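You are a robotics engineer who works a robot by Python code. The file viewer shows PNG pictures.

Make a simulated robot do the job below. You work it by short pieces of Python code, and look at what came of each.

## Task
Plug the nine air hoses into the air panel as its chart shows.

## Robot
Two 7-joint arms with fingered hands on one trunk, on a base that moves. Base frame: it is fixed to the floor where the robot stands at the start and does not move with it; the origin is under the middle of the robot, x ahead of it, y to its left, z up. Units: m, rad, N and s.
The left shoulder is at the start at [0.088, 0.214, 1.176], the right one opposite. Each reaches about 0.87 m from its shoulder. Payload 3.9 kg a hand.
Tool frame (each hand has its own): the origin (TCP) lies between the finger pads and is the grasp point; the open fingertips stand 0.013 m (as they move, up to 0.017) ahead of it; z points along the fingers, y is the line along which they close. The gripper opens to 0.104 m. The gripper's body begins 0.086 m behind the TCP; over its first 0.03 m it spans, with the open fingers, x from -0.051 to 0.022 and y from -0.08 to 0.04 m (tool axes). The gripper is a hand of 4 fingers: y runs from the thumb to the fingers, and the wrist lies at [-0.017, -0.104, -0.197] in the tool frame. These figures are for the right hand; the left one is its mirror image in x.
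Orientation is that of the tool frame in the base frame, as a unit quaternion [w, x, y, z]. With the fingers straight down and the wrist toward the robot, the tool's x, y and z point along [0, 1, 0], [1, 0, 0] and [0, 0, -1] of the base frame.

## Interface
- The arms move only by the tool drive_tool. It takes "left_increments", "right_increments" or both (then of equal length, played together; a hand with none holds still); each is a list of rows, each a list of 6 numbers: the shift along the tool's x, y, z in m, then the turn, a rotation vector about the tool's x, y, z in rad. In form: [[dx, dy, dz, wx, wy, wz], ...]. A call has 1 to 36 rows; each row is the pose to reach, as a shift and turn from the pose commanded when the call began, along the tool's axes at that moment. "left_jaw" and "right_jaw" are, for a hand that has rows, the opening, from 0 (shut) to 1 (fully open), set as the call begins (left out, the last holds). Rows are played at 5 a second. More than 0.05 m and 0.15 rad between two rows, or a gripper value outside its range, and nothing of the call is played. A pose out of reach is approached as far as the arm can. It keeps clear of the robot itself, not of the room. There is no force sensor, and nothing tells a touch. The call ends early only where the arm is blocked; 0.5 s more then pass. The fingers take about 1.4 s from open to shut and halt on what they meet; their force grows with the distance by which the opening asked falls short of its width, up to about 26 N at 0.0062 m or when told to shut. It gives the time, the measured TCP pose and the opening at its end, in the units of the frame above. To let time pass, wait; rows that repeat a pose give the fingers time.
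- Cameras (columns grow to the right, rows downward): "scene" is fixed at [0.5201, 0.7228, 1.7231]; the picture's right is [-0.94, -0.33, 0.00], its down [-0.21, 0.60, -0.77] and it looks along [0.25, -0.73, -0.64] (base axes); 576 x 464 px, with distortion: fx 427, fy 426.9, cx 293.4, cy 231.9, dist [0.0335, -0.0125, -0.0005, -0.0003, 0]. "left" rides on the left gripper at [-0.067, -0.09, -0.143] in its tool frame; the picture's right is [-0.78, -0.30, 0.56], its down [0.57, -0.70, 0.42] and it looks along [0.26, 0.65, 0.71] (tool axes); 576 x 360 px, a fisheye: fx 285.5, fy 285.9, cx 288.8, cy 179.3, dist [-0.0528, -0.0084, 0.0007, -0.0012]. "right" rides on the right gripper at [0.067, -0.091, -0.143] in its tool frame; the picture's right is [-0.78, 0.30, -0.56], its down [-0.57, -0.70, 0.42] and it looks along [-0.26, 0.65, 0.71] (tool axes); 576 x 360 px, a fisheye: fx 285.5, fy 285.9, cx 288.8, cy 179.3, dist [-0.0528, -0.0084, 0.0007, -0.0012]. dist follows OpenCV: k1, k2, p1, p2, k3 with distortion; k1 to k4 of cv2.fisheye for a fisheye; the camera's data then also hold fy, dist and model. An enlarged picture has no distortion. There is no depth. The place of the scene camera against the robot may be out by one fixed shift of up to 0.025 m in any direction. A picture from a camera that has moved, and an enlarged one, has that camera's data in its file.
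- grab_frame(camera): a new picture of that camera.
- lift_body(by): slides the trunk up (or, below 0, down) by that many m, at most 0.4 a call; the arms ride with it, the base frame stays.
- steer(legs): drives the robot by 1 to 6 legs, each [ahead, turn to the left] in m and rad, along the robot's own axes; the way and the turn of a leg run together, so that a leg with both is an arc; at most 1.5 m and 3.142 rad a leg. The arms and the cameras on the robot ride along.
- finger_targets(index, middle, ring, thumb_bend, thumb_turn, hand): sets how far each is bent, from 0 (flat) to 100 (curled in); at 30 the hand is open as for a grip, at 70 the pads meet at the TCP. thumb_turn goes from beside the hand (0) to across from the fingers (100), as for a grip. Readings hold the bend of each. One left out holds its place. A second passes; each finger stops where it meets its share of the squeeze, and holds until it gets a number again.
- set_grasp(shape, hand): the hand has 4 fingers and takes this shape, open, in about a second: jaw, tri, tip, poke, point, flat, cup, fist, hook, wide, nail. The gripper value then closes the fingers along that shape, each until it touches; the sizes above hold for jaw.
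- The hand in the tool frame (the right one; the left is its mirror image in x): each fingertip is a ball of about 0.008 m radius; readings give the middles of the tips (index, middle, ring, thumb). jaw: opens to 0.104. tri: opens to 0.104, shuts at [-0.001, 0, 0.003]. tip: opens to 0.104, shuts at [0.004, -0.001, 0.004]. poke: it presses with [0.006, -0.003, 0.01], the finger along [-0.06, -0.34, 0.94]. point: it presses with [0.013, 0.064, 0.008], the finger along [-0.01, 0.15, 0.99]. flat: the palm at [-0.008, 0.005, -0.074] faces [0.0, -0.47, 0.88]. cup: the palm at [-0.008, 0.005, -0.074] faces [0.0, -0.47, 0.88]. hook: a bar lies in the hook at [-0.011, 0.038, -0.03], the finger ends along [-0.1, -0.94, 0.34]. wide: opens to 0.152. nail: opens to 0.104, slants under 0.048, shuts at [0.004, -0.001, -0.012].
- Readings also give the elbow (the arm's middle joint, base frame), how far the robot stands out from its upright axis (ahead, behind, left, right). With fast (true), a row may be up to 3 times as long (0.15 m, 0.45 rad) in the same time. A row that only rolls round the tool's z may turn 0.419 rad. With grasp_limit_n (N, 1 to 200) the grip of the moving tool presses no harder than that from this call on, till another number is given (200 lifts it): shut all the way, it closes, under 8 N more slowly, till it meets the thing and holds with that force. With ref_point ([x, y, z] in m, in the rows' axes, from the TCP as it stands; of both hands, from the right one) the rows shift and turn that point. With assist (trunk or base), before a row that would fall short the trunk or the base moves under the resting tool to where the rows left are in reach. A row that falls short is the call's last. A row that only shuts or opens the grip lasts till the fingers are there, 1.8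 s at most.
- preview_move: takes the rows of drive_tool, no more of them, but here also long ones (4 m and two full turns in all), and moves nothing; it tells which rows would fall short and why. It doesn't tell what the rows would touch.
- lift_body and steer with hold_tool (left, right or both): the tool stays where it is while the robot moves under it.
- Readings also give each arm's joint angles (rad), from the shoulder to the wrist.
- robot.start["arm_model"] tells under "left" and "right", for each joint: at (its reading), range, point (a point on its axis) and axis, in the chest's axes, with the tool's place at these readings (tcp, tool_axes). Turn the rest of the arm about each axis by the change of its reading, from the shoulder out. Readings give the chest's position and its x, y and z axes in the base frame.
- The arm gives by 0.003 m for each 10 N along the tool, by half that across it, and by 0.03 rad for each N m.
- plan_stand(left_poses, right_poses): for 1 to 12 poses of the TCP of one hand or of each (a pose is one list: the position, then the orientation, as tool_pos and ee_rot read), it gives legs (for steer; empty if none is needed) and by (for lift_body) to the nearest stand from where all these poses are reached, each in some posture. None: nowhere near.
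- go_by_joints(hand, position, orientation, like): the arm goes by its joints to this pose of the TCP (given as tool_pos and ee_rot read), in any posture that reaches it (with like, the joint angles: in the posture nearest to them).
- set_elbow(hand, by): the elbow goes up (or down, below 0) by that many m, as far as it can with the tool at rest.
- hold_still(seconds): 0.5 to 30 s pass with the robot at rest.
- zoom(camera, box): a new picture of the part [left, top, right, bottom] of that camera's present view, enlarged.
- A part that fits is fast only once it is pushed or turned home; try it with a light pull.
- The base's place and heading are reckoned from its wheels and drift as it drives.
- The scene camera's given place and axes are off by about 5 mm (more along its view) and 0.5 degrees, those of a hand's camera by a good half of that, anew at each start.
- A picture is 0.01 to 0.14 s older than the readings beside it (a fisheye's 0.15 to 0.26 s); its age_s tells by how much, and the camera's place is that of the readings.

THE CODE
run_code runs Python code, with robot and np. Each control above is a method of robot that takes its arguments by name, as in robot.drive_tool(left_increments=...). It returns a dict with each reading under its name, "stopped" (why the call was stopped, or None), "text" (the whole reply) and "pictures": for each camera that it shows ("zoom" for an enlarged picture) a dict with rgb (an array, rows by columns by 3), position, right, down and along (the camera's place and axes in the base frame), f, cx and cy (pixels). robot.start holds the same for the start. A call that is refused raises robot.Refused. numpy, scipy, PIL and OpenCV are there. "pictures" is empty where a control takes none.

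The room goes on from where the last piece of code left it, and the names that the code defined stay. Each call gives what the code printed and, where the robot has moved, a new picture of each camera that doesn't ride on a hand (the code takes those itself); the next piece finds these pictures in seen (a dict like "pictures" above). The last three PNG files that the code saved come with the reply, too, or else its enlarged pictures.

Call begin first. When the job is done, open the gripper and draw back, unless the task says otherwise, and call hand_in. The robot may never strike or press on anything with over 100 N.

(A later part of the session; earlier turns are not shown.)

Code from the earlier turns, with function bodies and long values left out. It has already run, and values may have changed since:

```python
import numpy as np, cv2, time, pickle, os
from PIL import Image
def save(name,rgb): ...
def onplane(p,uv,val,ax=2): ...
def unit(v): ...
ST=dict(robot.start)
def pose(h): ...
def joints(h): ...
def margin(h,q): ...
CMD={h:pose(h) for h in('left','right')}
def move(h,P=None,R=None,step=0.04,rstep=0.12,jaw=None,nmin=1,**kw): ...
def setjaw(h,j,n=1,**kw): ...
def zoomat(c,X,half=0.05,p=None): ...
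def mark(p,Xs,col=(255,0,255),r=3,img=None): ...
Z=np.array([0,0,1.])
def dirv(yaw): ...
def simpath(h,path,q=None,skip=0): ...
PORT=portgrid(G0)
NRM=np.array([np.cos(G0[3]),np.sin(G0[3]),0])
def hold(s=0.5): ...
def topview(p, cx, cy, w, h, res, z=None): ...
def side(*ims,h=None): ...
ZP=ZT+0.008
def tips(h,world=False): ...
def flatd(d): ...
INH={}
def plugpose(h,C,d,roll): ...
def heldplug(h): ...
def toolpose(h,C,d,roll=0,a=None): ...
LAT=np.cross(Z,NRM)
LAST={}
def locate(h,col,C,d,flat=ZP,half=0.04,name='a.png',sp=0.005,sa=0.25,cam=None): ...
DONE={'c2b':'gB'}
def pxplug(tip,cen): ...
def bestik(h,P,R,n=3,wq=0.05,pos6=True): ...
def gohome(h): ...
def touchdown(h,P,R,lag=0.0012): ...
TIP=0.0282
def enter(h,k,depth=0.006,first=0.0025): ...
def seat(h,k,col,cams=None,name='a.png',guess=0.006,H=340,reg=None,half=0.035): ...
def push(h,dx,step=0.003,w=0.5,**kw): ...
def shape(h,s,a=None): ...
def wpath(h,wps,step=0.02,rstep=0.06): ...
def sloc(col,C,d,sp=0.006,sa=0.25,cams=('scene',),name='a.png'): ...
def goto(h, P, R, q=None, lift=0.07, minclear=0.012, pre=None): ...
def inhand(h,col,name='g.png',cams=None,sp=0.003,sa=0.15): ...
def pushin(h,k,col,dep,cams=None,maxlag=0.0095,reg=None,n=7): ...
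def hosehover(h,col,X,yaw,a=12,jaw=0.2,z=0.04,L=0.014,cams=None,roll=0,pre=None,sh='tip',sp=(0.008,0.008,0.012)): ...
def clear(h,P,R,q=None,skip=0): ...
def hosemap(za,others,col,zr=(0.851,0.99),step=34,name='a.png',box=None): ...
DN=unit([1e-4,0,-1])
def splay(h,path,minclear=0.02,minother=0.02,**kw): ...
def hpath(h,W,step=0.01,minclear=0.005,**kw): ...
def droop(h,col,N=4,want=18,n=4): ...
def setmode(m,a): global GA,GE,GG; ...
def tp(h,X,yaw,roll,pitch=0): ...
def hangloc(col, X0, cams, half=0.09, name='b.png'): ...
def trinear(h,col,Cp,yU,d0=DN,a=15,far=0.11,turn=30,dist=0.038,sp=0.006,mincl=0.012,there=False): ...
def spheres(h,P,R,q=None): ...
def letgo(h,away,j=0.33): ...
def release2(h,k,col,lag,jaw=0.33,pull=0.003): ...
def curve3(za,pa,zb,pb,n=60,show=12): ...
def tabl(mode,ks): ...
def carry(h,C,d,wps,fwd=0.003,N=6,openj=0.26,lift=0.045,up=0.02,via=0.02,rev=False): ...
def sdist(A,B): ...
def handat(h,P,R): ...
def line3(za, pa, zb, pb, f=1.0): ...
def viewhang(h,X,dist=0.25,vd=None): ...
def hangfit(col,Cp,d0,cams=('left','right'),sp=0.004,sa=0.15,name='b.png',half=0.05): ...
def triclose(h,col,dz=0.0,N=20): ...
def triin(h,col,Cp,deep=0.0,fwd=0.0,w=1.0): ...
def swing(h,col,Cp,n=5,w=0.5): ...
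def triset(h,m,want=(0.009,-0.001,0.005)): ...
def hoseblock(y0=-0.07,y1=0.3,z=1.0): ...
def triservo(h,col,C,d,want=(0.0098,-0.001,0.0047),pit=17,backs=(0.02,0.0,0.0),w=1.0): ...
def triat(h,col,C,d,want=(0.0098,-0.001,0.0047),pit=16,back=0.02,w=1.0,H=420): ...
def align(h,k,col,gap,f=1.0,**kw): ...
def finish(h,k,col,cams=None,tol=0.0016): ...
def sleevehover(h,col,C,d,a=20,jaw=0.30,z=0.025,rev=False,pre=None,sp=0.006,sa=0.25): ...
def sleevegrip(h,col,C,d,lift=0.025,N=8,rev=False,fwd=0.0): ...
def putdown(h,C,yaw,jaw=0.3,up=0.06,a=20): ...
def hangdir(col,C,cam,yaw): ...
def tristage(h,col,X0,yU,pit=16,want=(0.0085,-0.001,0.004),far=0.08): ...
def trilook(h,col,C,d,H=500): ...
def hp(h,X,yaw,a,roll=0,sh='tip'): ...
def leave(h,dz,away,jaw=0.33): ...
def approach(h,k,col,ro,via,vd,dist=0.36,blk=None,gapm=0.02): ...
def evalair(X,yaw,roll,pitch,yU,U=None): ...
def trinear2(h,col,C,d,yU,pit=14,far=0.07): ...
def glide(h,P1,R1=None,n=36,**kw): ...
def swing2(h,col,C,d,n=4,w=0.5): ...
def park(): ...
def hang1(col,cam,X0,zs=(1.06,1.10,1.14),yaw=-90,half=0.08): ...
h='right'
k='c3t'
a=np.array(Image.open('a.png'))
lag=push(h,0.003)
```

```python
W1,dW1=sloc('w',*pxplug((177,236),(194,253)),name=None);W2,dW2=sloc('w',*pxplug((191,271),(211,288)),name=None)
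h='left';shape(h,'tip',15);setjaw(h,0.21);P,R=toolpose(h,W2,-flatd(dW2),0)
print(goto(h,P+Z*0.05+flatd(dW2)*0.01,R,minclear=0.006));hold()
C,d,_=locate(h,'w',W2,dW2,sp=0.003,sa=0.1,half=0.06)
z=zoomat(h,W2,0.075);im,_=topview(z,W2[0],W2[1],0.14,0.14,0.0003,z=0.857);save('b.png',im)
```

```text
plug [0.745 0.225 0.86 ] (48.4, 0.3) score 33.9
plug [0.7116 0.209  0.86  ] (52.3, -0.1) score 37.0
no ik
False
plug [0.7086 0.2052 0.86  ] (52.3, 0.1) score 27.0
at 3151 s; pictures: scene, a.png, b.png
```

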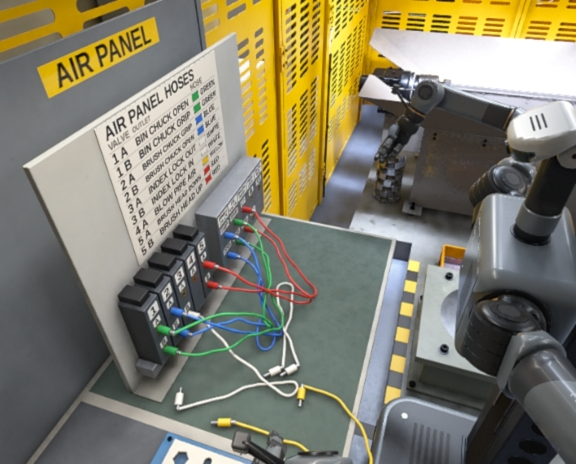

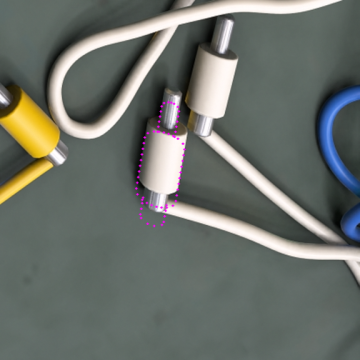

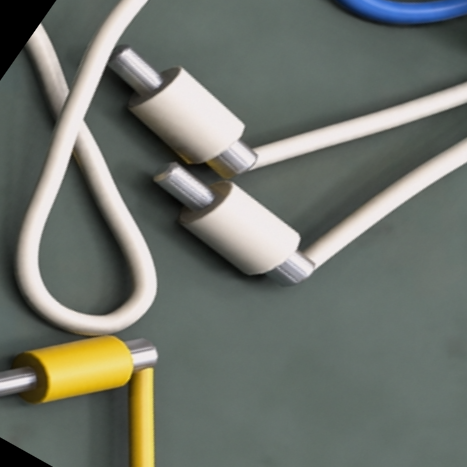

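```python
h='right';shape(h,'tip',15);setjaw(h,0.21);P,R=toolpose(h,W2,flatd(dW2),0)
print(goto(h,P+Z*0.03,R,minclear=0.006,lift=0.12));hold()
C,d,_=locate(h,'w',W2,dW2,sp=0.004,sa=0.1,half=0.06)
WP=[((0.665,0.16,0.88),60,0,0),((0.64,0.05,0.885),75,0,0),((0.645,-0.06,0.89),100,8,0),((0.67,-0.15,0.915),105,15,0),((0.70,-0.22,0.955),100,20,0)]
print(simpath(h,wpath(h,[tp(h,*w) for w in WP],0.02,0.1)))
```

```text
True
plug [0.7135 0.2047 0.86  ] (51.7, -0.9) score 34.6
{'err': np.float64(0.0), 'marg': 0.12, 'clear': (0.021, (0, 0)), 'other': 0.145, 'jump': 0.2, 'q': array([ 1.38,  1.75, -1.37,  2.11, -1.49,  1.12, -2.33])}
at 3162 s; pictures: scene, a.png
```

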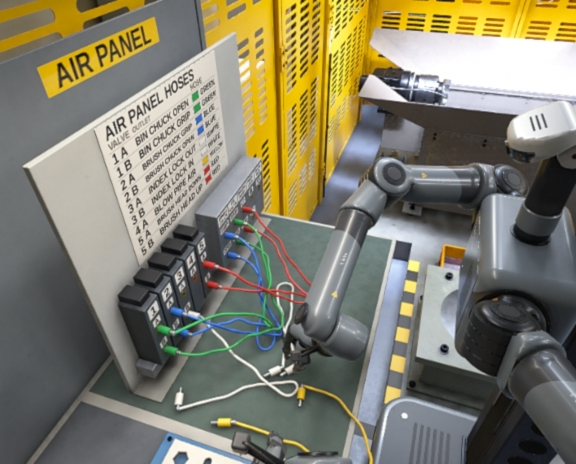

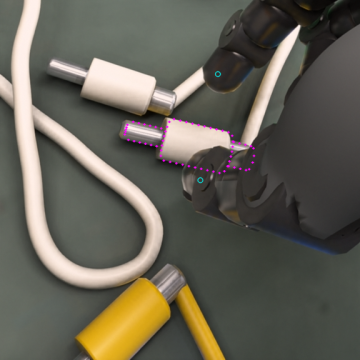

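```python
d=flatd(d);X=np.r_[C[:2],ZP]+d*0.0015;P,R=toolpose(h,X+d*0.003,d,0)
move(h,P+Z*0.018,R,step=0.01);touchdown(h,P,R,0.001);z0=zoomat(h,X,0.045);setjaw(h,0.0,grasp_limit_n=8);hold();P1,R1=pose(h);INH[h]=(R1.T@(X-P1),R1.T@d)
P,R=CMD[h];move(h,P+Z*0.018,R,step=0.006);hold();inhand(h,'w',sa=0.3);save('a.png',side(z0['rgb'],zoomat('left',X,0.06)['rgb'],h=360))
```

```text
touch lag [np.float64(0.0), np.float64(2.1)] tips z [0.8641 0.8632]
inhand [-2.   1.3  2.8] [ 0.83 -0.28  0.48] score 23 tips [  8.3  11.2   3.8  -0.8 -13.7   3.5]
at 3170 s; pictures: scene, g.png, a.png
```

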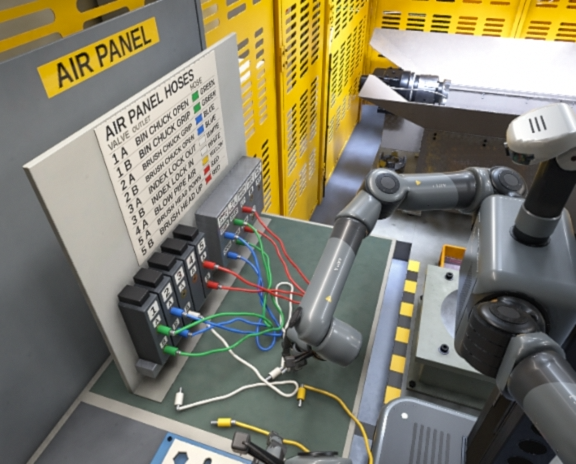

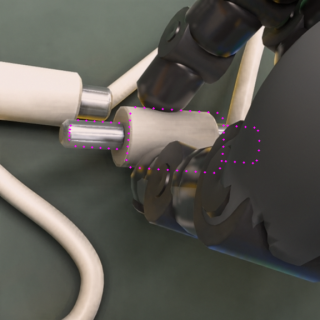

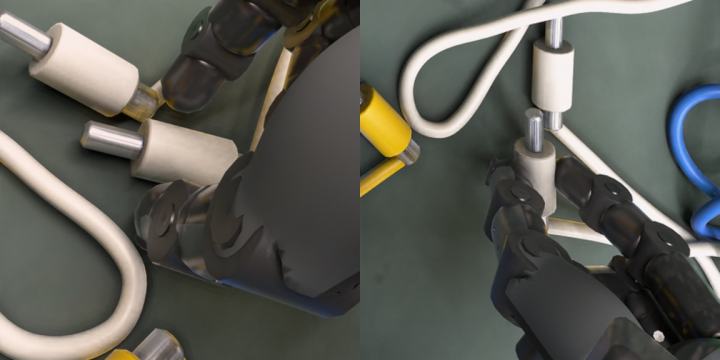

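```python
print(hpath(h,WP[:4],step=0.012));hold();print(tips(h).ravel()*1e3)
save('b.png',side(zoomat('scene',np.array([0.74,0.02,0.88]),0.22)['rgb'],zoomat('right',np.array([0.74,-0.03,0.88]),0.13)['rgb'],h=450))
```

```text
moved True
True
[  8.3  11.2   3.8  -2.2 -12.9   2.6]
at 3178 s; pictures: scene, b.png
```

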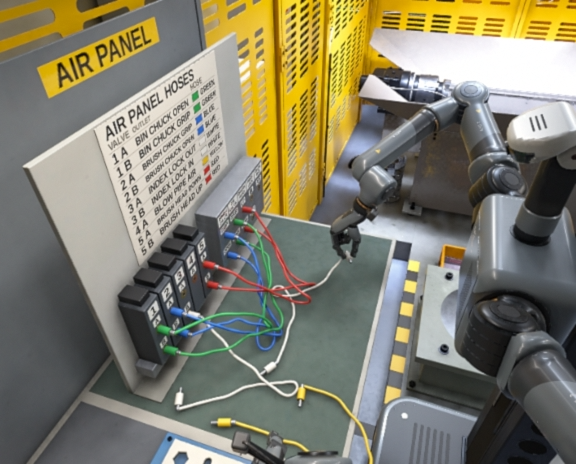

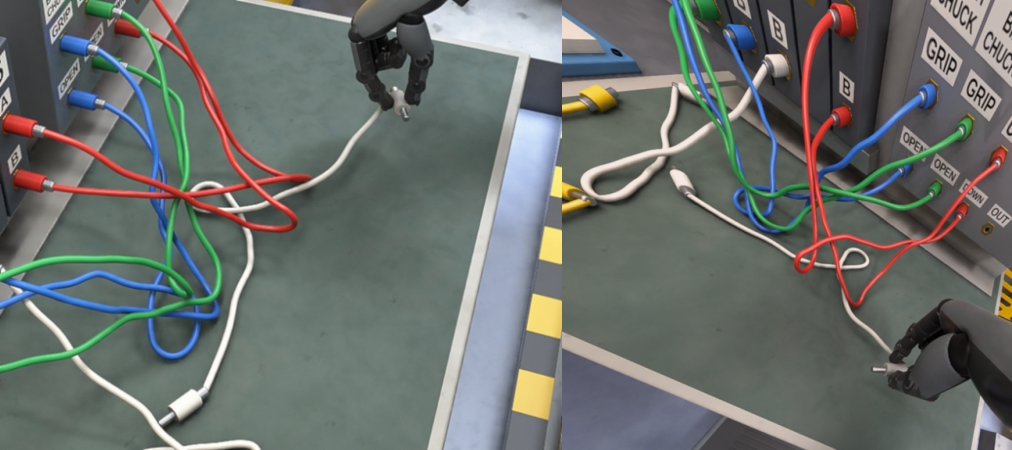

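```python
print(hpath(h,[((0.69,-0.235,0.955),100,22,8)],step=0.008));hold();print(tips(h).ravel()*1e3)
X=np.array([0.735,-0.16,0.90]);zs_=zoomat('scene',X,0.1);zr=zoomat('right',X,0.085);zl=zoomat('left',X,0.1)
G=hosemap(zs_,[zr,zl],'w',zr=(0.851,0.96),step=36);a=np.array(Image.open('a.png'));save('a.png',side(a,zr['rgb'],zl['rgb'],h=420));print(heldplug(h))
```

```text
moved True
True
[  8.3  11.2   3.8  -2.2 -12.9   2.6]
0(757,-107,869) 1(744,-127,880) 2(762,-87,871) 3(773,-73,868) 4(787,-62,865) 5(814,-81,853)
(array([ 0.6938, -0.2432,  0.9532]), array([-0.3386,  0.9326, -0.1253]))
at 3181 s; pictures: scene, a.png
```

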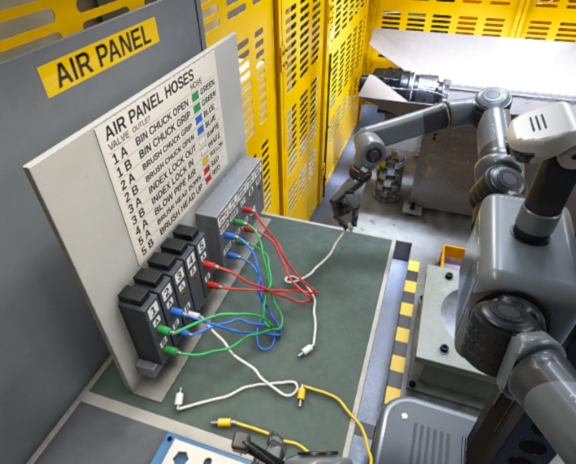

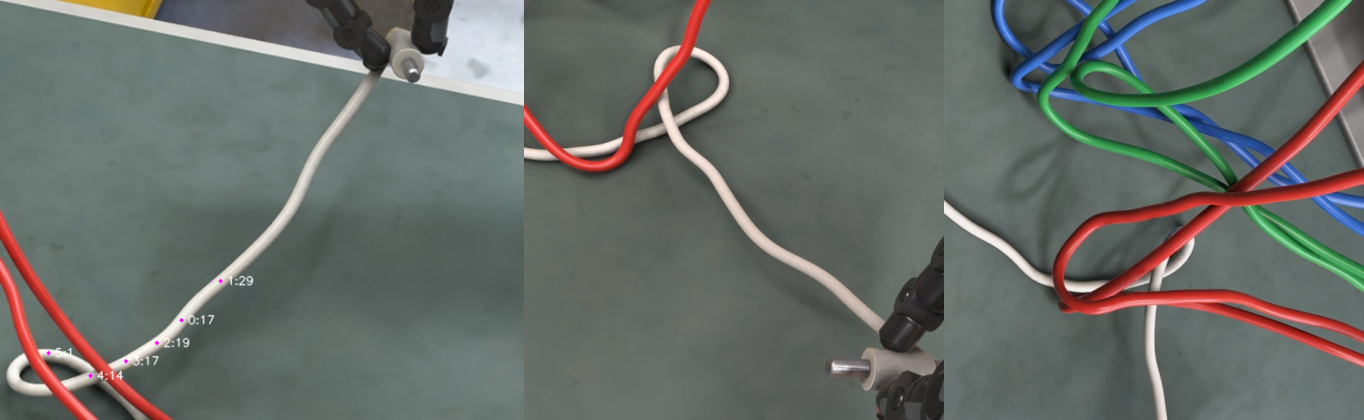

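```python
Wc=curve3(zs_,np.array([(375,75),(335,130),(310,170),(285,220),(250,255),(220,281),(181,320),(157,343)])*461/420,zr,np.array([(365,333),(300,280),(245,250),(205,195),(175,158),(150,132)])*576/420,show=10)
J=np.array([0.70,-0.26,0.953]);i=np.abs(np.linalg.norm(Wc-J,axis=1)-0.11).argmin();X=Wc[i];print(X)
X1,d1=hosehover('left','w',X,-110,a=30,jaw=0.2,z=0.035,cams=['left','right'],sp=(0.004,0.004,0.004),L=0.02)
```

```text
(699,-232,937) (709,-233,915) (715,-215,906) (721,-202,896) (726,-189,881) (728,-158,889) (737,-142,882) (746,-127,877) (755,-110,870) (764,-92,866)
[ 0.7258 -0.1793  0.8826]
hose [ 0.727  -0.1797  0.8944] (-111.3, 18.7) score -1.9
at 3189 s; pictures: scene, a.png
```

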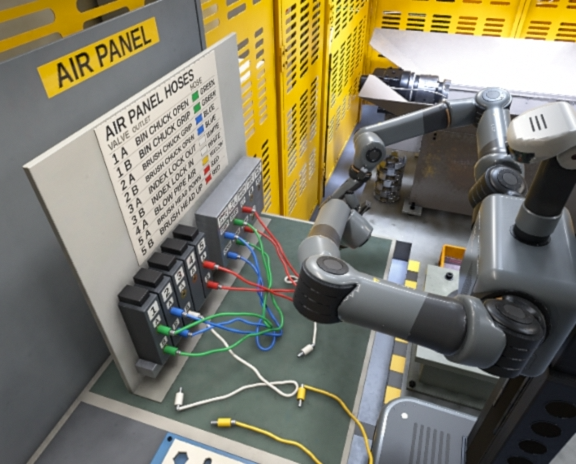

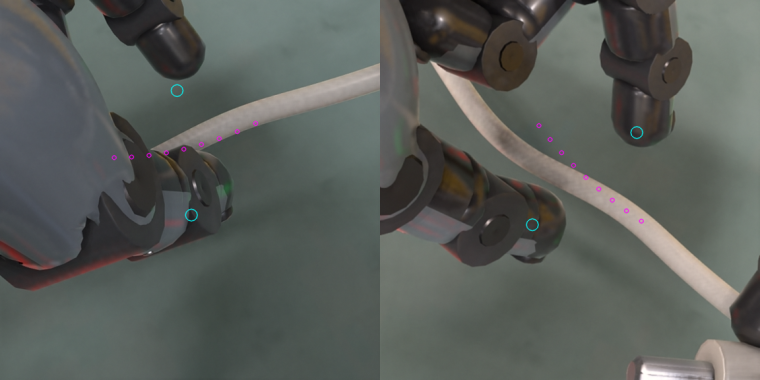

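```python
setmode('tip',30);X=np.array([0.7265,-0.178,0.895]);P,R=toolpose('left',X,dirv(-113),0);move('left',P+Z*0.018,R,step=0.01);move('left',P,R,step=0.007);hold();setjaw('left',0.1);hold()
T=tips('left',True);save('a.png',side(*[mark(zoomat(c,X,0.04),T,(0,255,255),9) for c in ('left','right')],h=450))
```

```text
at 3193 s; pictures: scene, a.png
```

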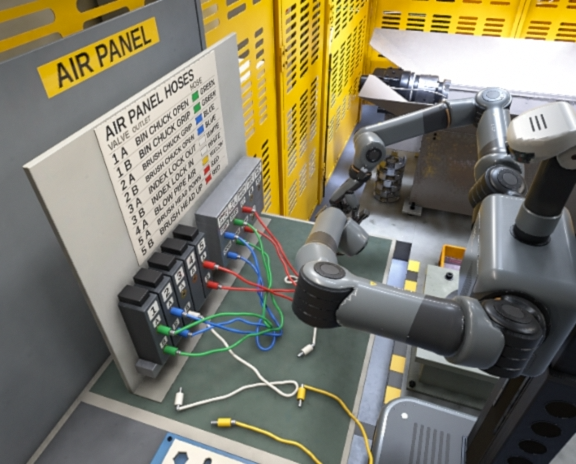

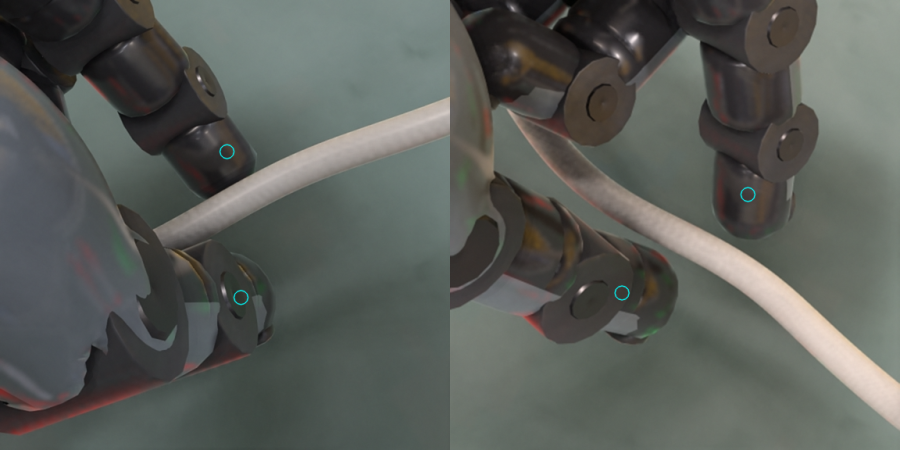

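```python
setjaw('left',0.0,grasp_limit_n=14);hold();move('left',P+Z*0.02,R,step=0.008);hold();print(tips('left').ravel()*1e3)
save('a.png',side(*[zoomat(c,X+Z*0.015,0.045)['rgb'] for c in ('left','right')],h=350))
```

```text
[-7.2  2.2  4.2 -0.1 -4.9  2.6]
at 3197 s; pictures: scene, a.png
```

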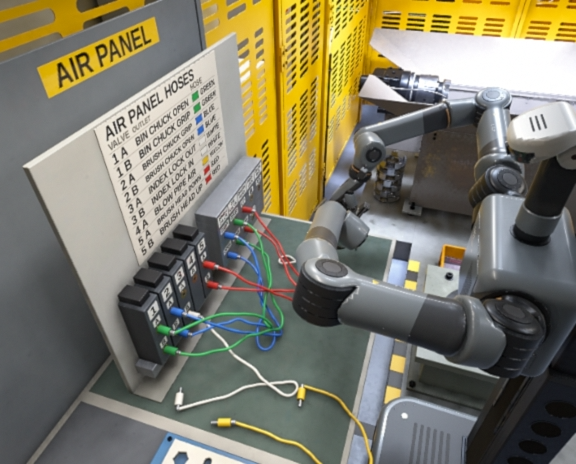

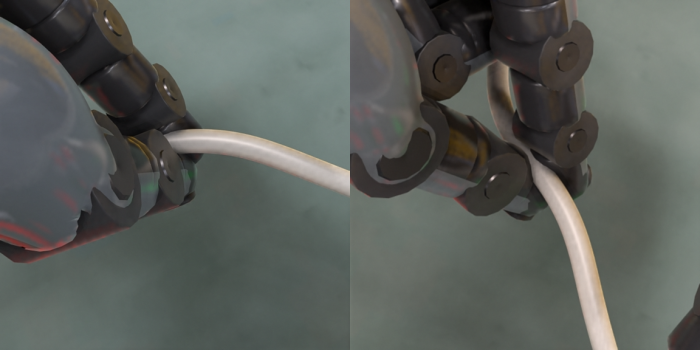

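```python
print(tips('right').ravel()*1e3);z0=zoomat('right',np.array([0.69,-0.22,0.9]),0.09)
if tips('right')[0][1]-tips('right')[1][1]>0.02: print(leave('right',0.06,(0.02,-0.16,0.06),jaw=0.35))
else: print(leave('right',0.0,(0.02,-0.14,0.0),jaw=0.35))
save('a.png',side(z0['rgb'],zoomat('right',np.array([0.72,-0.12,0.88]),0.16)['rgb'],h=450))
```

```text
[ 6.7  3.5  3.7 -1.9 -4.8  2.4]
(True, True, True)
at 3204 s; pictures: scene, a.png
```

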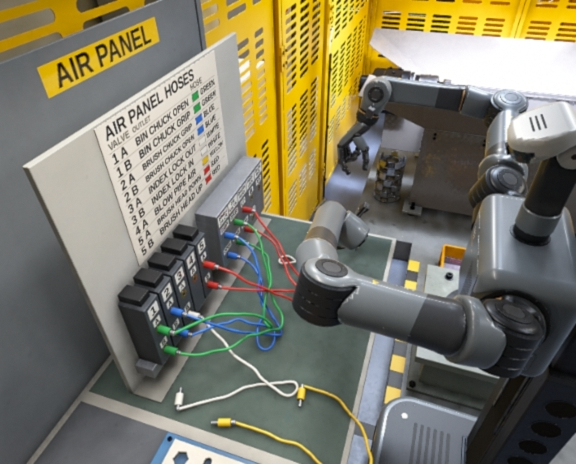

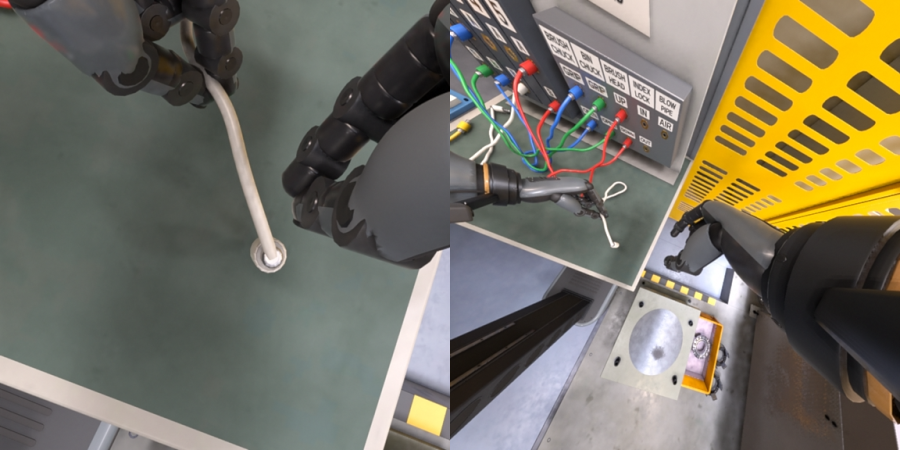

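```python
print(hpath('left',[((0.70,-0.17,1.0),-108,0,0),((0.69,-0.10,1.10),-98,12,0),((0.715,-0.04,1.16),-90,20,0)],step=0.012));hold(2)
zl=zoomat('left',np.array([0.71,-0.12,1.10]),0.07);save('a.png',side(zl['rgb'],zoomat('scene',np.array([0.74,0.0,0.95]),0.2)['rgb'],h=450))
```

```text
moved True
True
at 3213 s; pictures: scene, a.png
```

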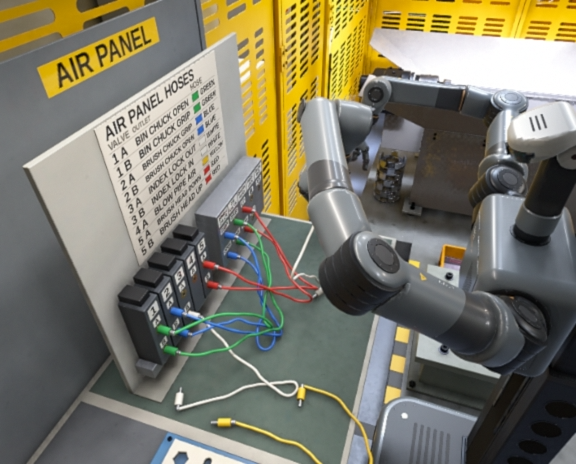

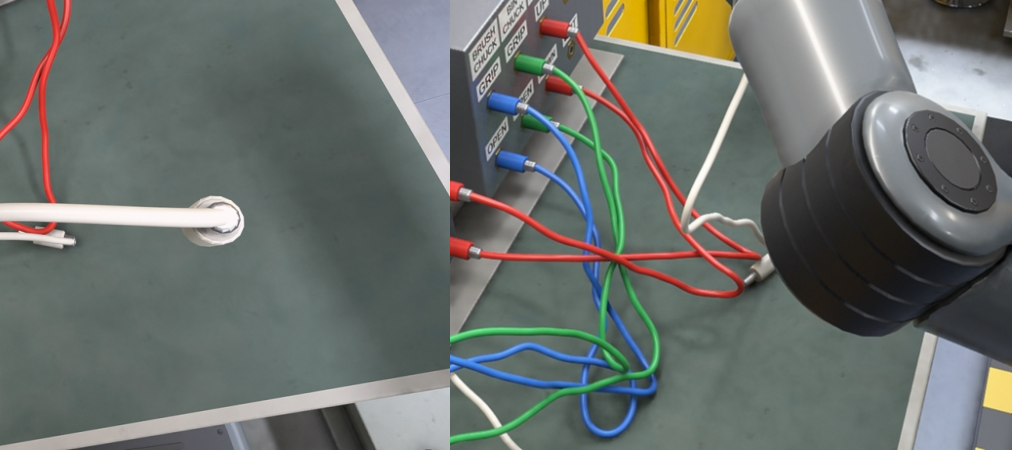

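```python
Cp,dp=hang1('w','left',onplane(zl,np.array([215,221])*576/450,1.10),zs=(1.08,1.11,1.14),half=0.025)
C_,d_=trinear2('right','w',Cp,unit(dp+DN*0.5),-112,far=0.085)
```

```text
hang1 [ 0.6951 -0.1259  1.1392] [ 0.01 -0.02 -1.  ] 48
 both [ 0.6948 -0.1271  1.1357] [-0.03 -0.03 -1.  ] 30
  one [ 0.6943 -0.1287  1.1355] [ 0.   -0.05 -1.  ] 34
  one [ 0.6952 -0.1265  1.1376] [ 0.01 -0.02 -1.  ] 48
at 3226 s; pictures: scene, g.png, b.png
```

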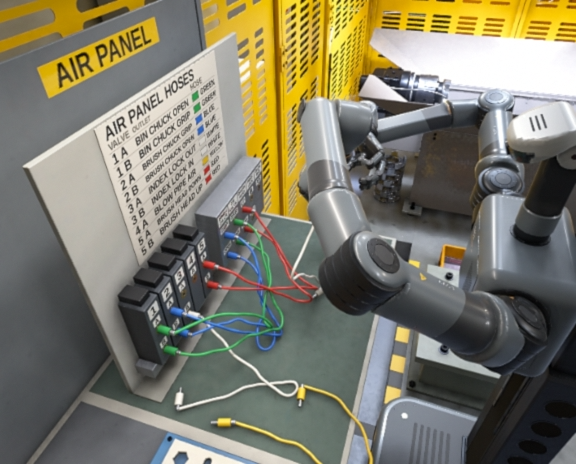

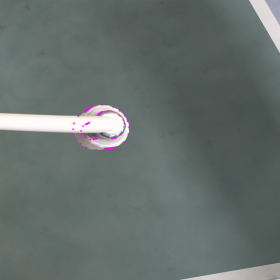

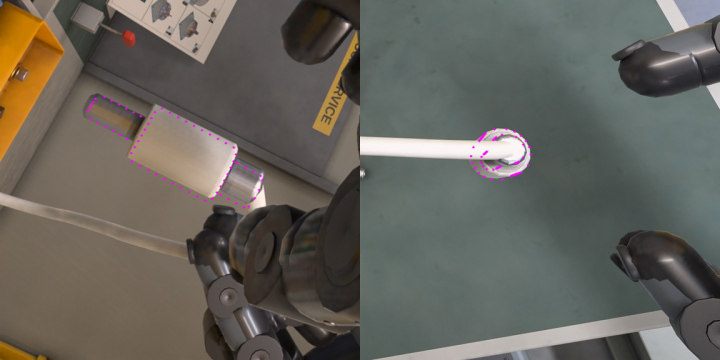

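```python
h='right';Cp=np.array([0.6948,-0.1272,1.1345]);dp=unit([0.0,-0.02,-1]);triat(h,'w',Cp,dp,want=(0.006,-0.001,0.0035),pit=13);setjaw(h,0.24);hold(1.5);trilook(h,'w',Cp,dp,576)
```

```text
in hand [4.1 1.3 1.9] [0.97 0.01 0.23] 23
  in hand [ 4.5 -0.4  3.6] [ 0.98 -0.1   0.17] 46
  in hand [2.9 2.4 4.1] [0.97 0.01 0.23] 27 ray [-0.33  0.5   0.8 ]
  in hand [ 5.6 -0.7  3.7] [ 0.98 -0.1   0.16] 37 ray [ 0.99 -0.08  0.09]
at 3232 s; pictures: scene, a.png
```

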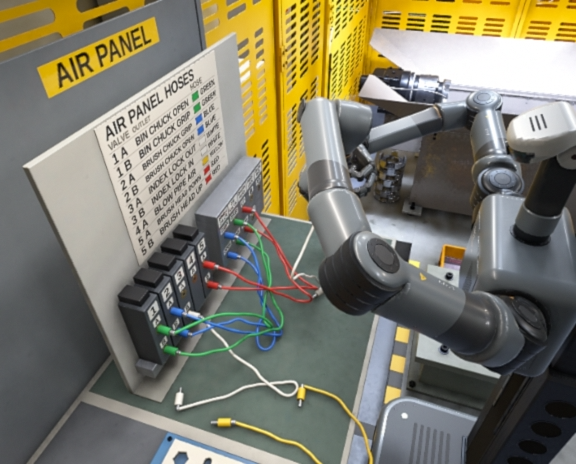

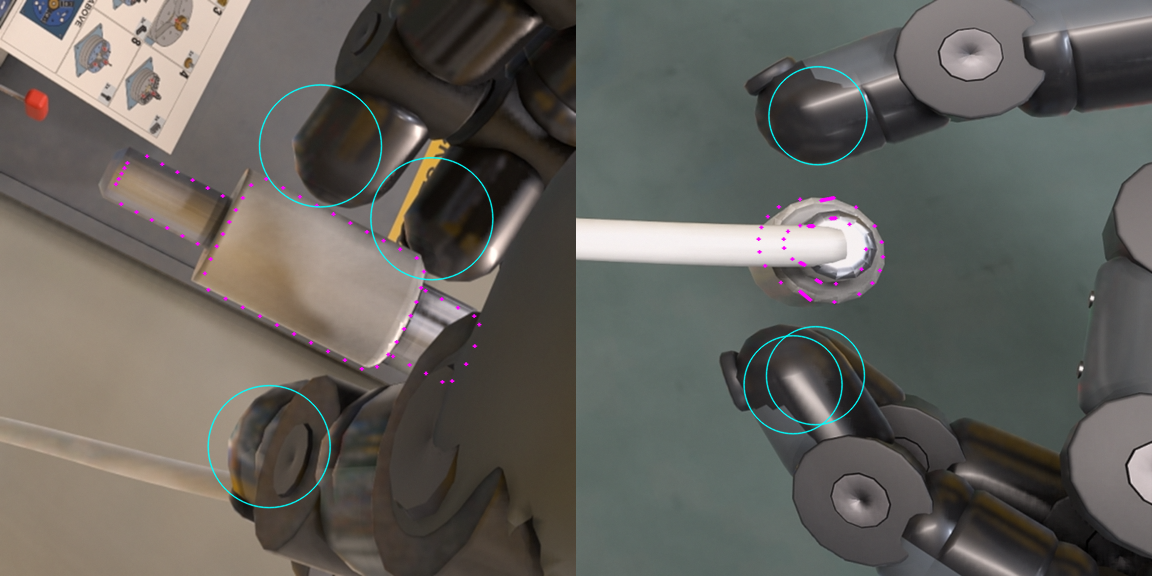

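```python
P,R=CMD[h];move(h,P+R@np.array([-0.0012,0.0,-0.0005]),R,nmin=2);hold(0.8);z0=zoomat('left',Cp,0.035)
triclose(h,'w',0.0,N=20);hold(1.5);print(np.array(ST[h+'_fingertips'])[[0,1,3]]*1e3);save('a.png',side(z0['rgb'],*[zoomat(c,Cp,0.035)['rgb'] for c in ('left','right')],h=360))
```

```text
w 0.0067 [[7.6, 13.4, 4.6], [-11.1, 9.9, 4.5], [-0.4, -12.5, 2.5]]
inhand [6.3 0.8 1.3] [ 0.97 -0.05  0.25] score 18 tips [  7.6  13.4   4.6  -0.4 -12.5   2.5]
[[  7.6  13.4   4.6]
 [-11.1   9.9   4.5]
 [ -0.4 -12.5   2.5]]
at 3237 s; pictures: scene, g.png, a.png
```

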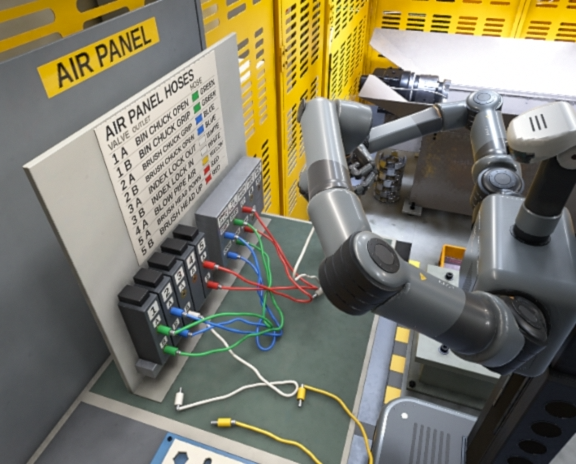

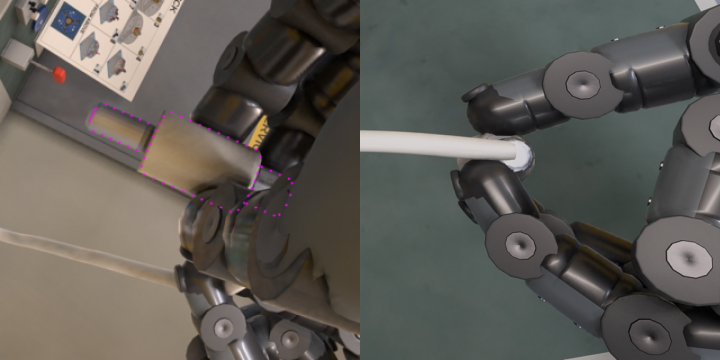

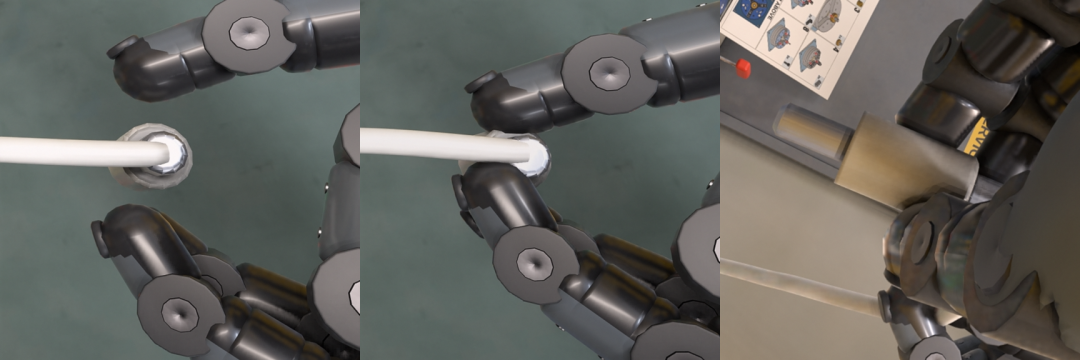

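```python
INH['right']=(np.array([0.006,-0.0005,0.004]),unit([0.92,-0.06,0.39]))
setmode('tip',12);print(letgo('left',(-0.02,0.2,0.0)));print(gohome('left'))
setmode('tri',15)
W=[plugpose('right',np.array(C_),dirv(yw),ro) for C_,yw,ro in [((0.72,-0.12,1.28),-15,88),((0.71,-0.13,1.46),0,98)]]
print(splay('right',wpath('right',W,0.01,0.08),minclear=0.03,minother=0.02));hold(1.5)
print(np.array(ST['right_fingertips'])[[0,1,3]]*1e3);save('b.png',side(zoomat('scene',np.array([0.70,-0.1,0.95]),0.2)['rgb'],zoomat('left',np.array([0.70,-0.1,0.95]),0.2)['rgb'],h=450))
```

```text
True
True
True
[[  8.4  13.9   4.6]
 [-11.1   9.9   4.5]
 [ -1.1 -12.    2.7]]
at 3258 s; pictures: scene, b.png
```

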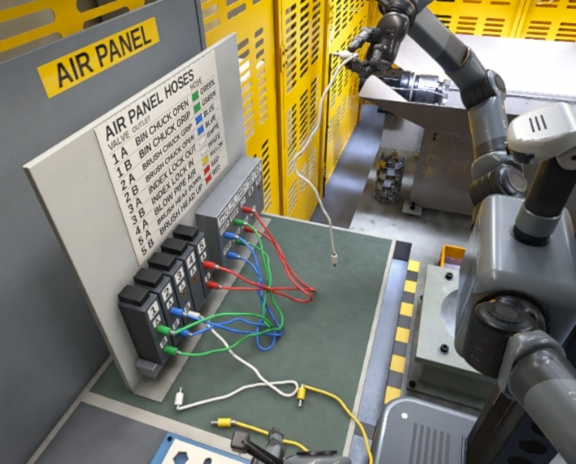

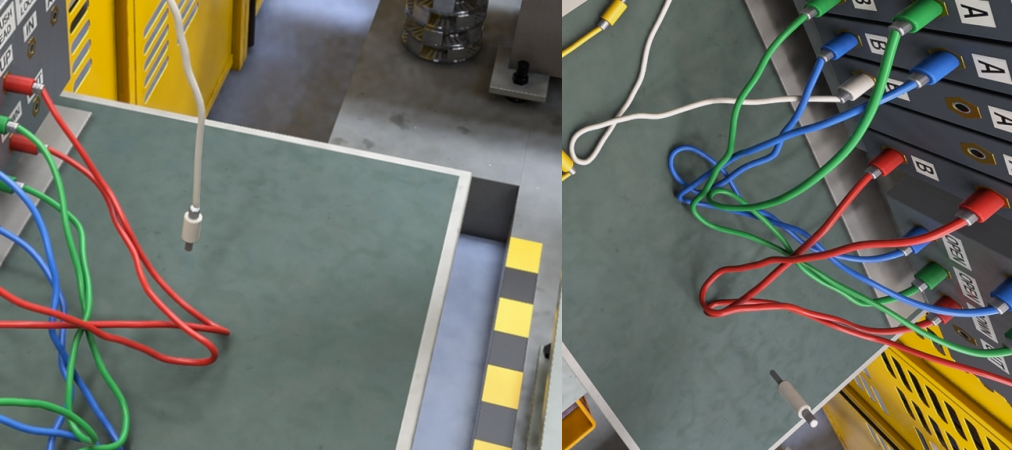

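```python
h='right';k='c4b'
W=[plugpose('right',np.array(C_),dirv(yw),ro) for C_,yw,ro in [((0.675,-0.20,1.43),0,97),((0.68,-0.205,1.39),0,95),((0.74,-0.21,1.33),0,88)]]
print(splay('right',wpath('right',W,0.008,0.08),minclear=0.03,minother=0.02))
for ro in (20,30,40):
    P,R=plugpose(h,PORT[k]-NRM*0.0125,NRM,ro);q=bestik(h,P,R);print(ro,round(margin(h,q),2),clear(h,P,R,q,2))
print(approach(h,k,'w',30,[((0.82,-0.21,1.2),65),((0.87,-0.21,1.05),35)],[-0.58,0.54,0.61],0.36,blk=hoseblock(-0.13,0.3,1.02)))
save('b.png',zoomat('scene',np.array([0.78,-0.12,0.92]),0.22)['rgb'])
```

```text
True
20 0.65 (0.012349181635321293, (2, 2))
30 0.74 (0.012349181635321293, (2, 2))
40 0.82 (0.012349181635321293, (2, 2))
[  8.4  13.9   4.6 -10.6   8.8   3.   -0.6 -11.9   2.2]
view left cost 0.001 dir [-0.58  0.54  0.61] dist 0.36 q [ 1.38  1.03 -1.18  1.95 -1.35  1.02 -0.6 ] P [ 0.701 -0.087  1.024]
 reg right [-1.7 -0.1 -0.4] q 0.47; reg left [1.2 1.2 0.2] q 0.48;
 tip gap 15.5 left -1.8 up -3.4 | yaw 2.3 pitch -7.0 | score 23 | inhand [9.1 2.8 5.7] [ 0.86 -0.03  0.51]
True
at 3285 s; pictures: scene, a.png, b.png
```

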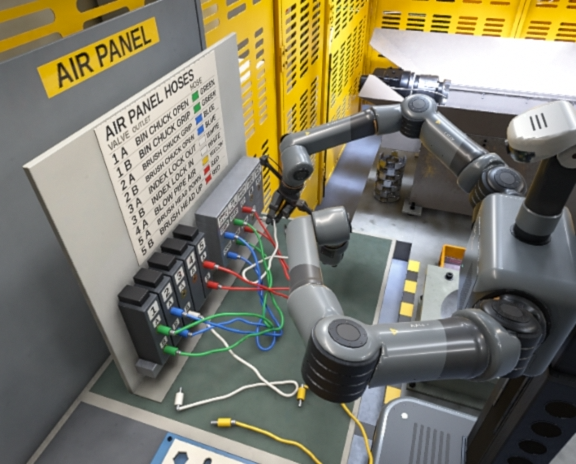

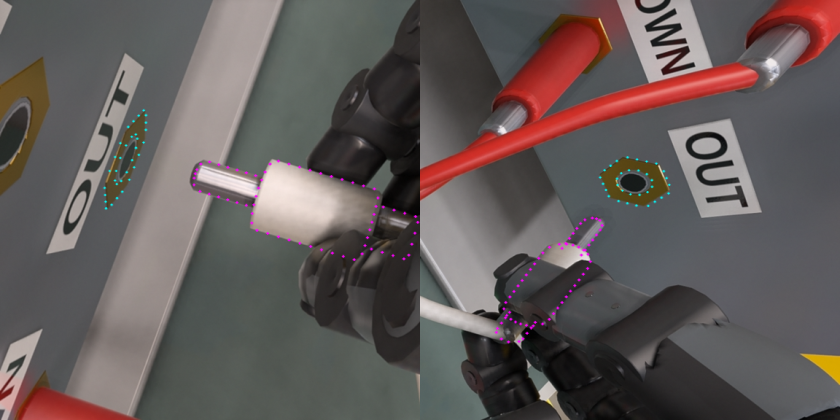

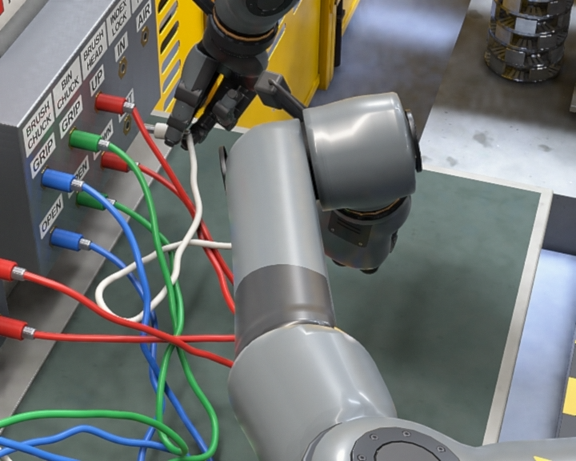

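```python
align(h,k,'w',0.008,f=0.85)
```

```text
clear 0.032 (2, 0) home 0.008 (2, 0)
 reg right [ 0.2 -0.9  0. ] q 0.54; reg left [1.1 1.1 0.2] q 0.45;
 tip gap 8.3 left 1.1 up -0.8 | yaw 0.7 pitch -1.2 | score 22 | inhand [8.3 2.4 4. ] [ 0.86 -0.03  0.51]
at 3286 s; pictures: scene, a.png
```

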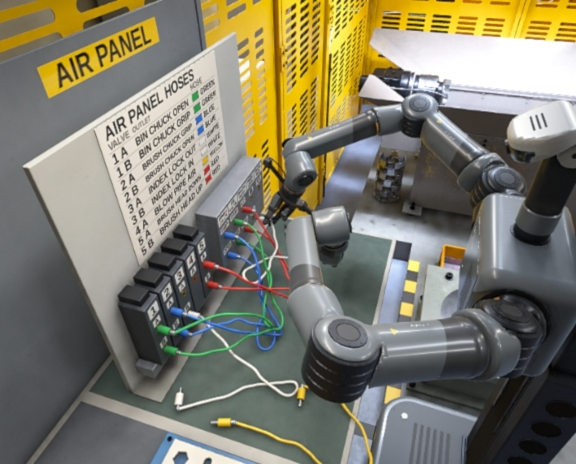

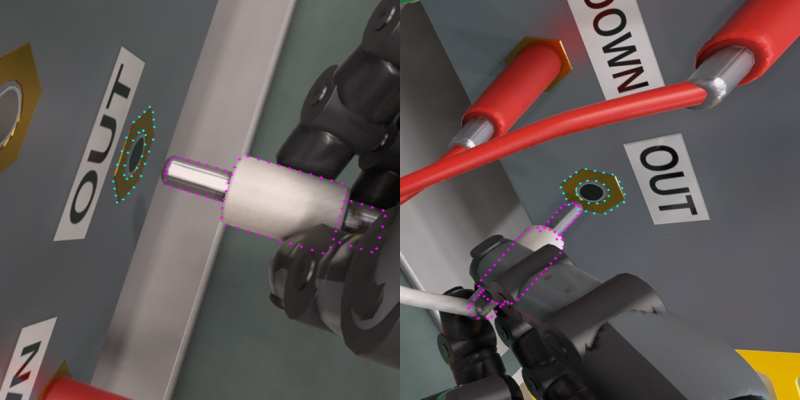

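```python
code='''
def finish(h,k,col,cams=None,tol=0.0016,smin=16):
    for i in range(3):
        align(h,k,col,0.003,f=0.0);T=LAST['C']+LAST['d']*TIP-PORT[k]
        if np.hypot(T@LAT,T[2])<tol and LAST['s']>smin: break
    else: print('NOT ENTERED');return None,None
    a=np.array(Image.open('a.png'));save('b.png',a)
    enter(h,k);dep=seat(h,k,col,cams)[0];lag=0
    if dep>0.003: dep,lag=pushin(h,k,col,dep,cams,maxlag=0.0075,n=4)
    return dep,lag
'''
open('/workdir/lib49.py','a').write(code);exec(code)
dep,lag=finish(h,k,'w')
```

```text
clear 0.026 (2, 0) home 0.007 (2, 0)
 reg right [-0.8  0.4 -0.2] q 0.44; reg left [1.2 1.2 0.1] q 0.41;
 tip gap 2.7 left 1.1 up 1.3 | yaw 2.5 pitch 0.4 | score 21 | inhand [8.5 2.1 4.4] [ 0.86 -0.07  0.5 ]
 clear 0.027 (2, 0) home 0.008 (2, 0)
 reg right [-1.4 -0.5 -0.4] q 0.50; reg left [1.  1.  0.1] q 0.41;
 tip gap 3.2 left -0.1 up -0.1 | yaw 2.3 pitch 0.2 | score 21 | inhand [8.9 1.7 4.4] [ 0.86 -0.07  0.5 ]
entered; lag -0.0 lat -0.2 up 1.4 [  8.4  13.9   4.6   0.  -10.8   1.8]
 depth 6.7 of 15.7 | left -2.4 up -3.0 | yaw -0.6 pitch -1.3 | score 8
push 0.005 lag 0.3 lat -1.1 up 0.7 [  8.4  13.9   4.6  -1.7 -11.3   1.6]
 depth 8.6 of 15.7 | left 0.2 up 1.0 | yaw 0.2 pitch 1.6 | score 8
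push 0.005 lag 4.2 lat -2.1 up 1.7 [  8.4  13.9   4.6  -1.8 -11.6   1.7]
 depth 9.3 of 15.7 | left 0.6 up 1.1 | yaw 1.0 pitch 1.6 | score 8
push 0.005 lag 5.6 lat -0.0 up 1.4 [  8.4  13.9   4.6  -3.  -11.2   1.9]
 depth 10.6 of 15.7 | left 0.6 up 1.0 | yaw 0.8 pitch 1.5 | score 7
!! short right 0.0085 0.01 []
push 0.003 lag 8.5 lat -0.0 up 0.6 [  8.4  13.9   4.6  -3.  -11.2   1.9]
 depth 11.1 of 15.7 | left 0.7 up -3.3 | yaw 1.2 pitch -3.9 | score 8
at 3296 s; pictures: scene, b.png, a.png
```

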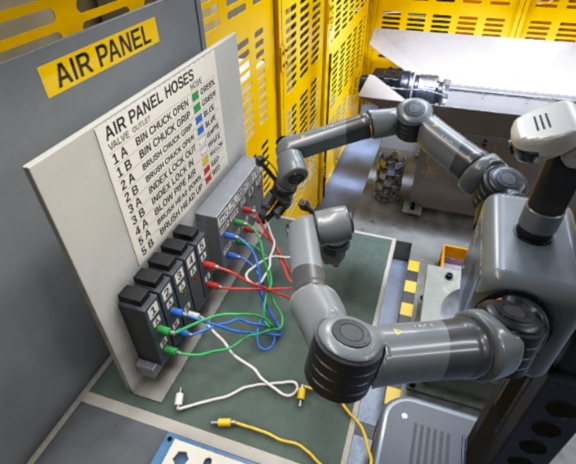

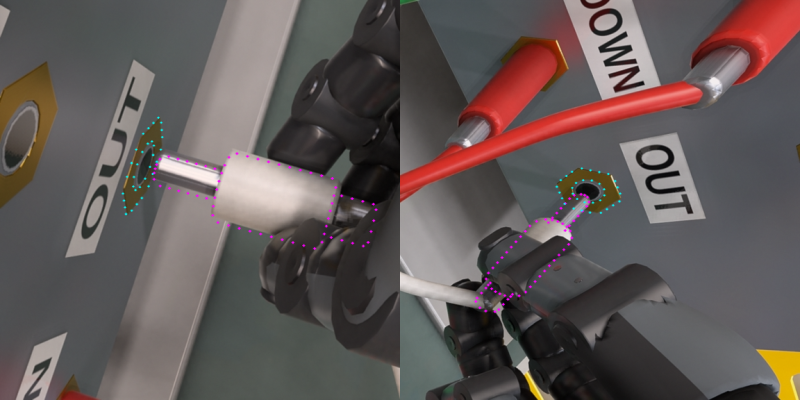

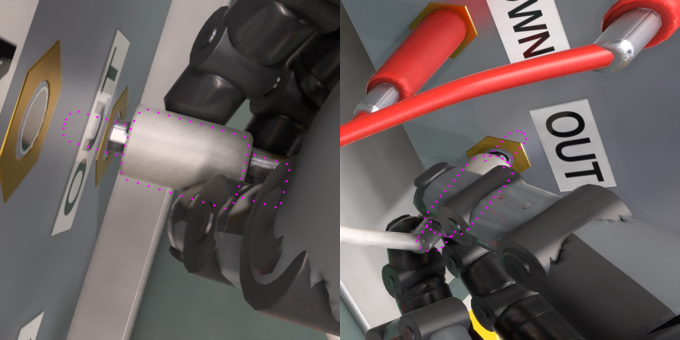

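```python
lag=push(h,-0.005);P,R=pose(h);W=spheres(h,P,R,joints(h))
for i in range(len(W)): 
    c=clear(h,P,R,joints(h),i)
    if c[1][1]==i: print(i,round(c[0]*1e3,1),c[1],W[i].round(3))
save('a.png',side(zoomat('scene',PORT[k]+np.array([-0.03,-0.02,0.09]),0.12)['rgb'],zoomat('left',PORT[k]+np.array([-0.03,-0.02,0.08]),0.12)['rgb'],h=520))
```

```text
push -0.005 lag 4.5 lat -0.4 up 2.7 [  8.4  13.9   4.6  -3.  -11.2   1.9]
0 8.8 (2, 0) [ 0.958 -0.198  0.945  0.008]
1 14.3 (2, 1) [ 0.951 -0.171  0.958  0.009]
2 20.3 (2, 2) [ 0.945 -0.233  0.961  0.011]
7 21.0 (2, 7) [ 0.943 -0.168  0.984  0.011]
8 27.7 (2, 8) [ 0.929 -0.174  1.019  0.018]
12 36.6 (2, 12) [ 0.942 -0.188  1.146  0.02 ]
16 69.2 (2, 16) [ 0.878 -0.228  1.168  0.05 ]
17 319.1 (0, 17) [ 0.578 -0.376  1.235  0.065]
at 3297 s; pictures: scene, a.png
```

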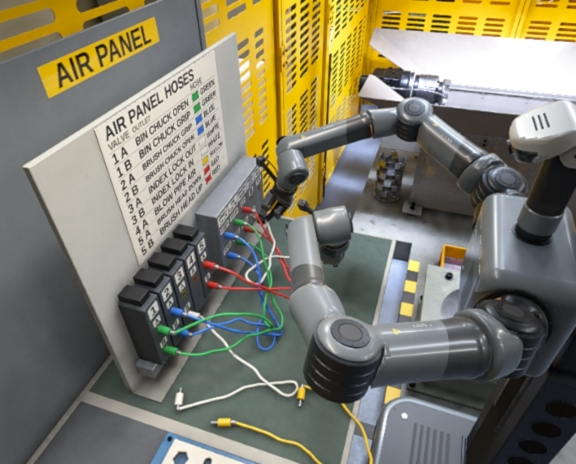

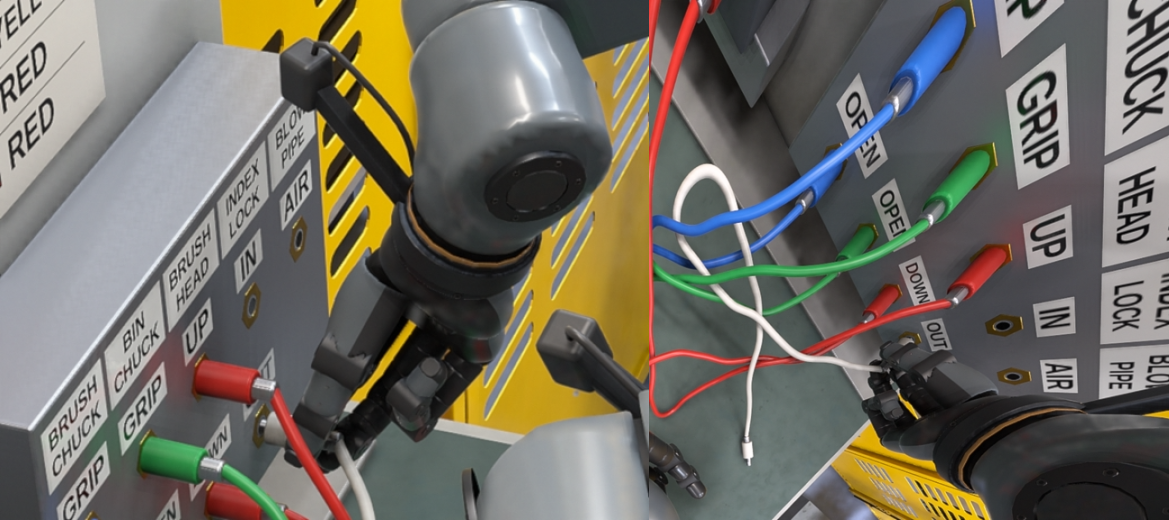

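```python
P,R=CMD[h];move(h,P-NRM*0.003+Z*0.002,R,nmin=2);hold()
for dx in (0.005,0.003,0.002):
    lag=push(h,dx);dep=seat(h,k,'w',guess=0.013)[0]
    if dep>0.0148 or lag>0.0085: break
```

```text
push 0.005 lag 2.9 lat 0.4 up 0.4 [  8.4  13.9   4.6  -3.  -11.2   1.9]
 depth 20.3 of 15.7 | left -1.7 up 0.0 | yaw -4.3 pitch 2.2 | score 6
at 3299 s; pictures: scene, a.png
```

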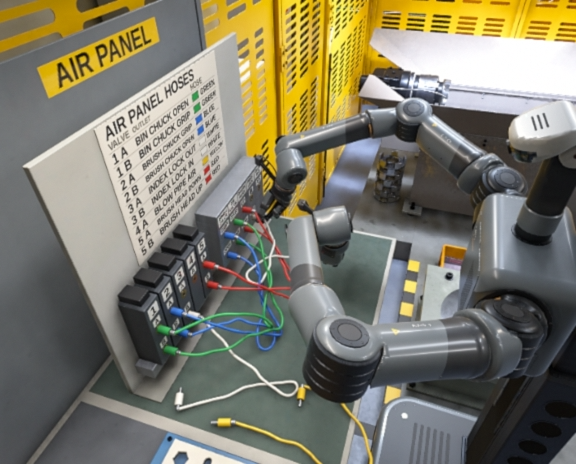

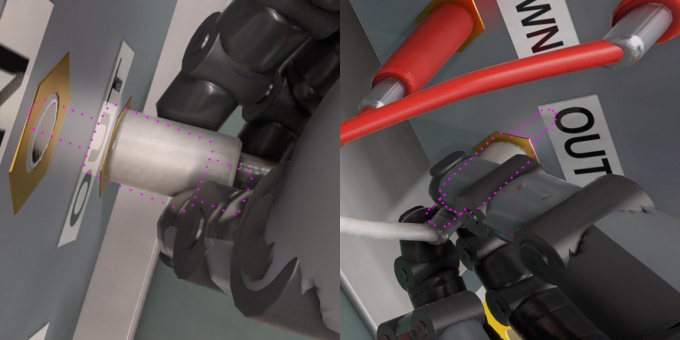

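```python
lag=push(h,0.002);setmode('tri',15);release2(h,k,'w',lag);DONE['c4b']='wA';park()
```

```text
push 0.002 lag 4.5 lat 0.7 up 0.1 [  8.4  13.9   4.6  -3.  -11.2   1.9]
push -0.007459492028058763 lag -2.3 lat -0.2 up 0.9 [  8.4  13.9   4.6  -2.2 -10.9   1.9]
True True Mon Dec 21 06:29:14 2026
at 3318 s; pictures: scene, s.png, o.png, b.png
```

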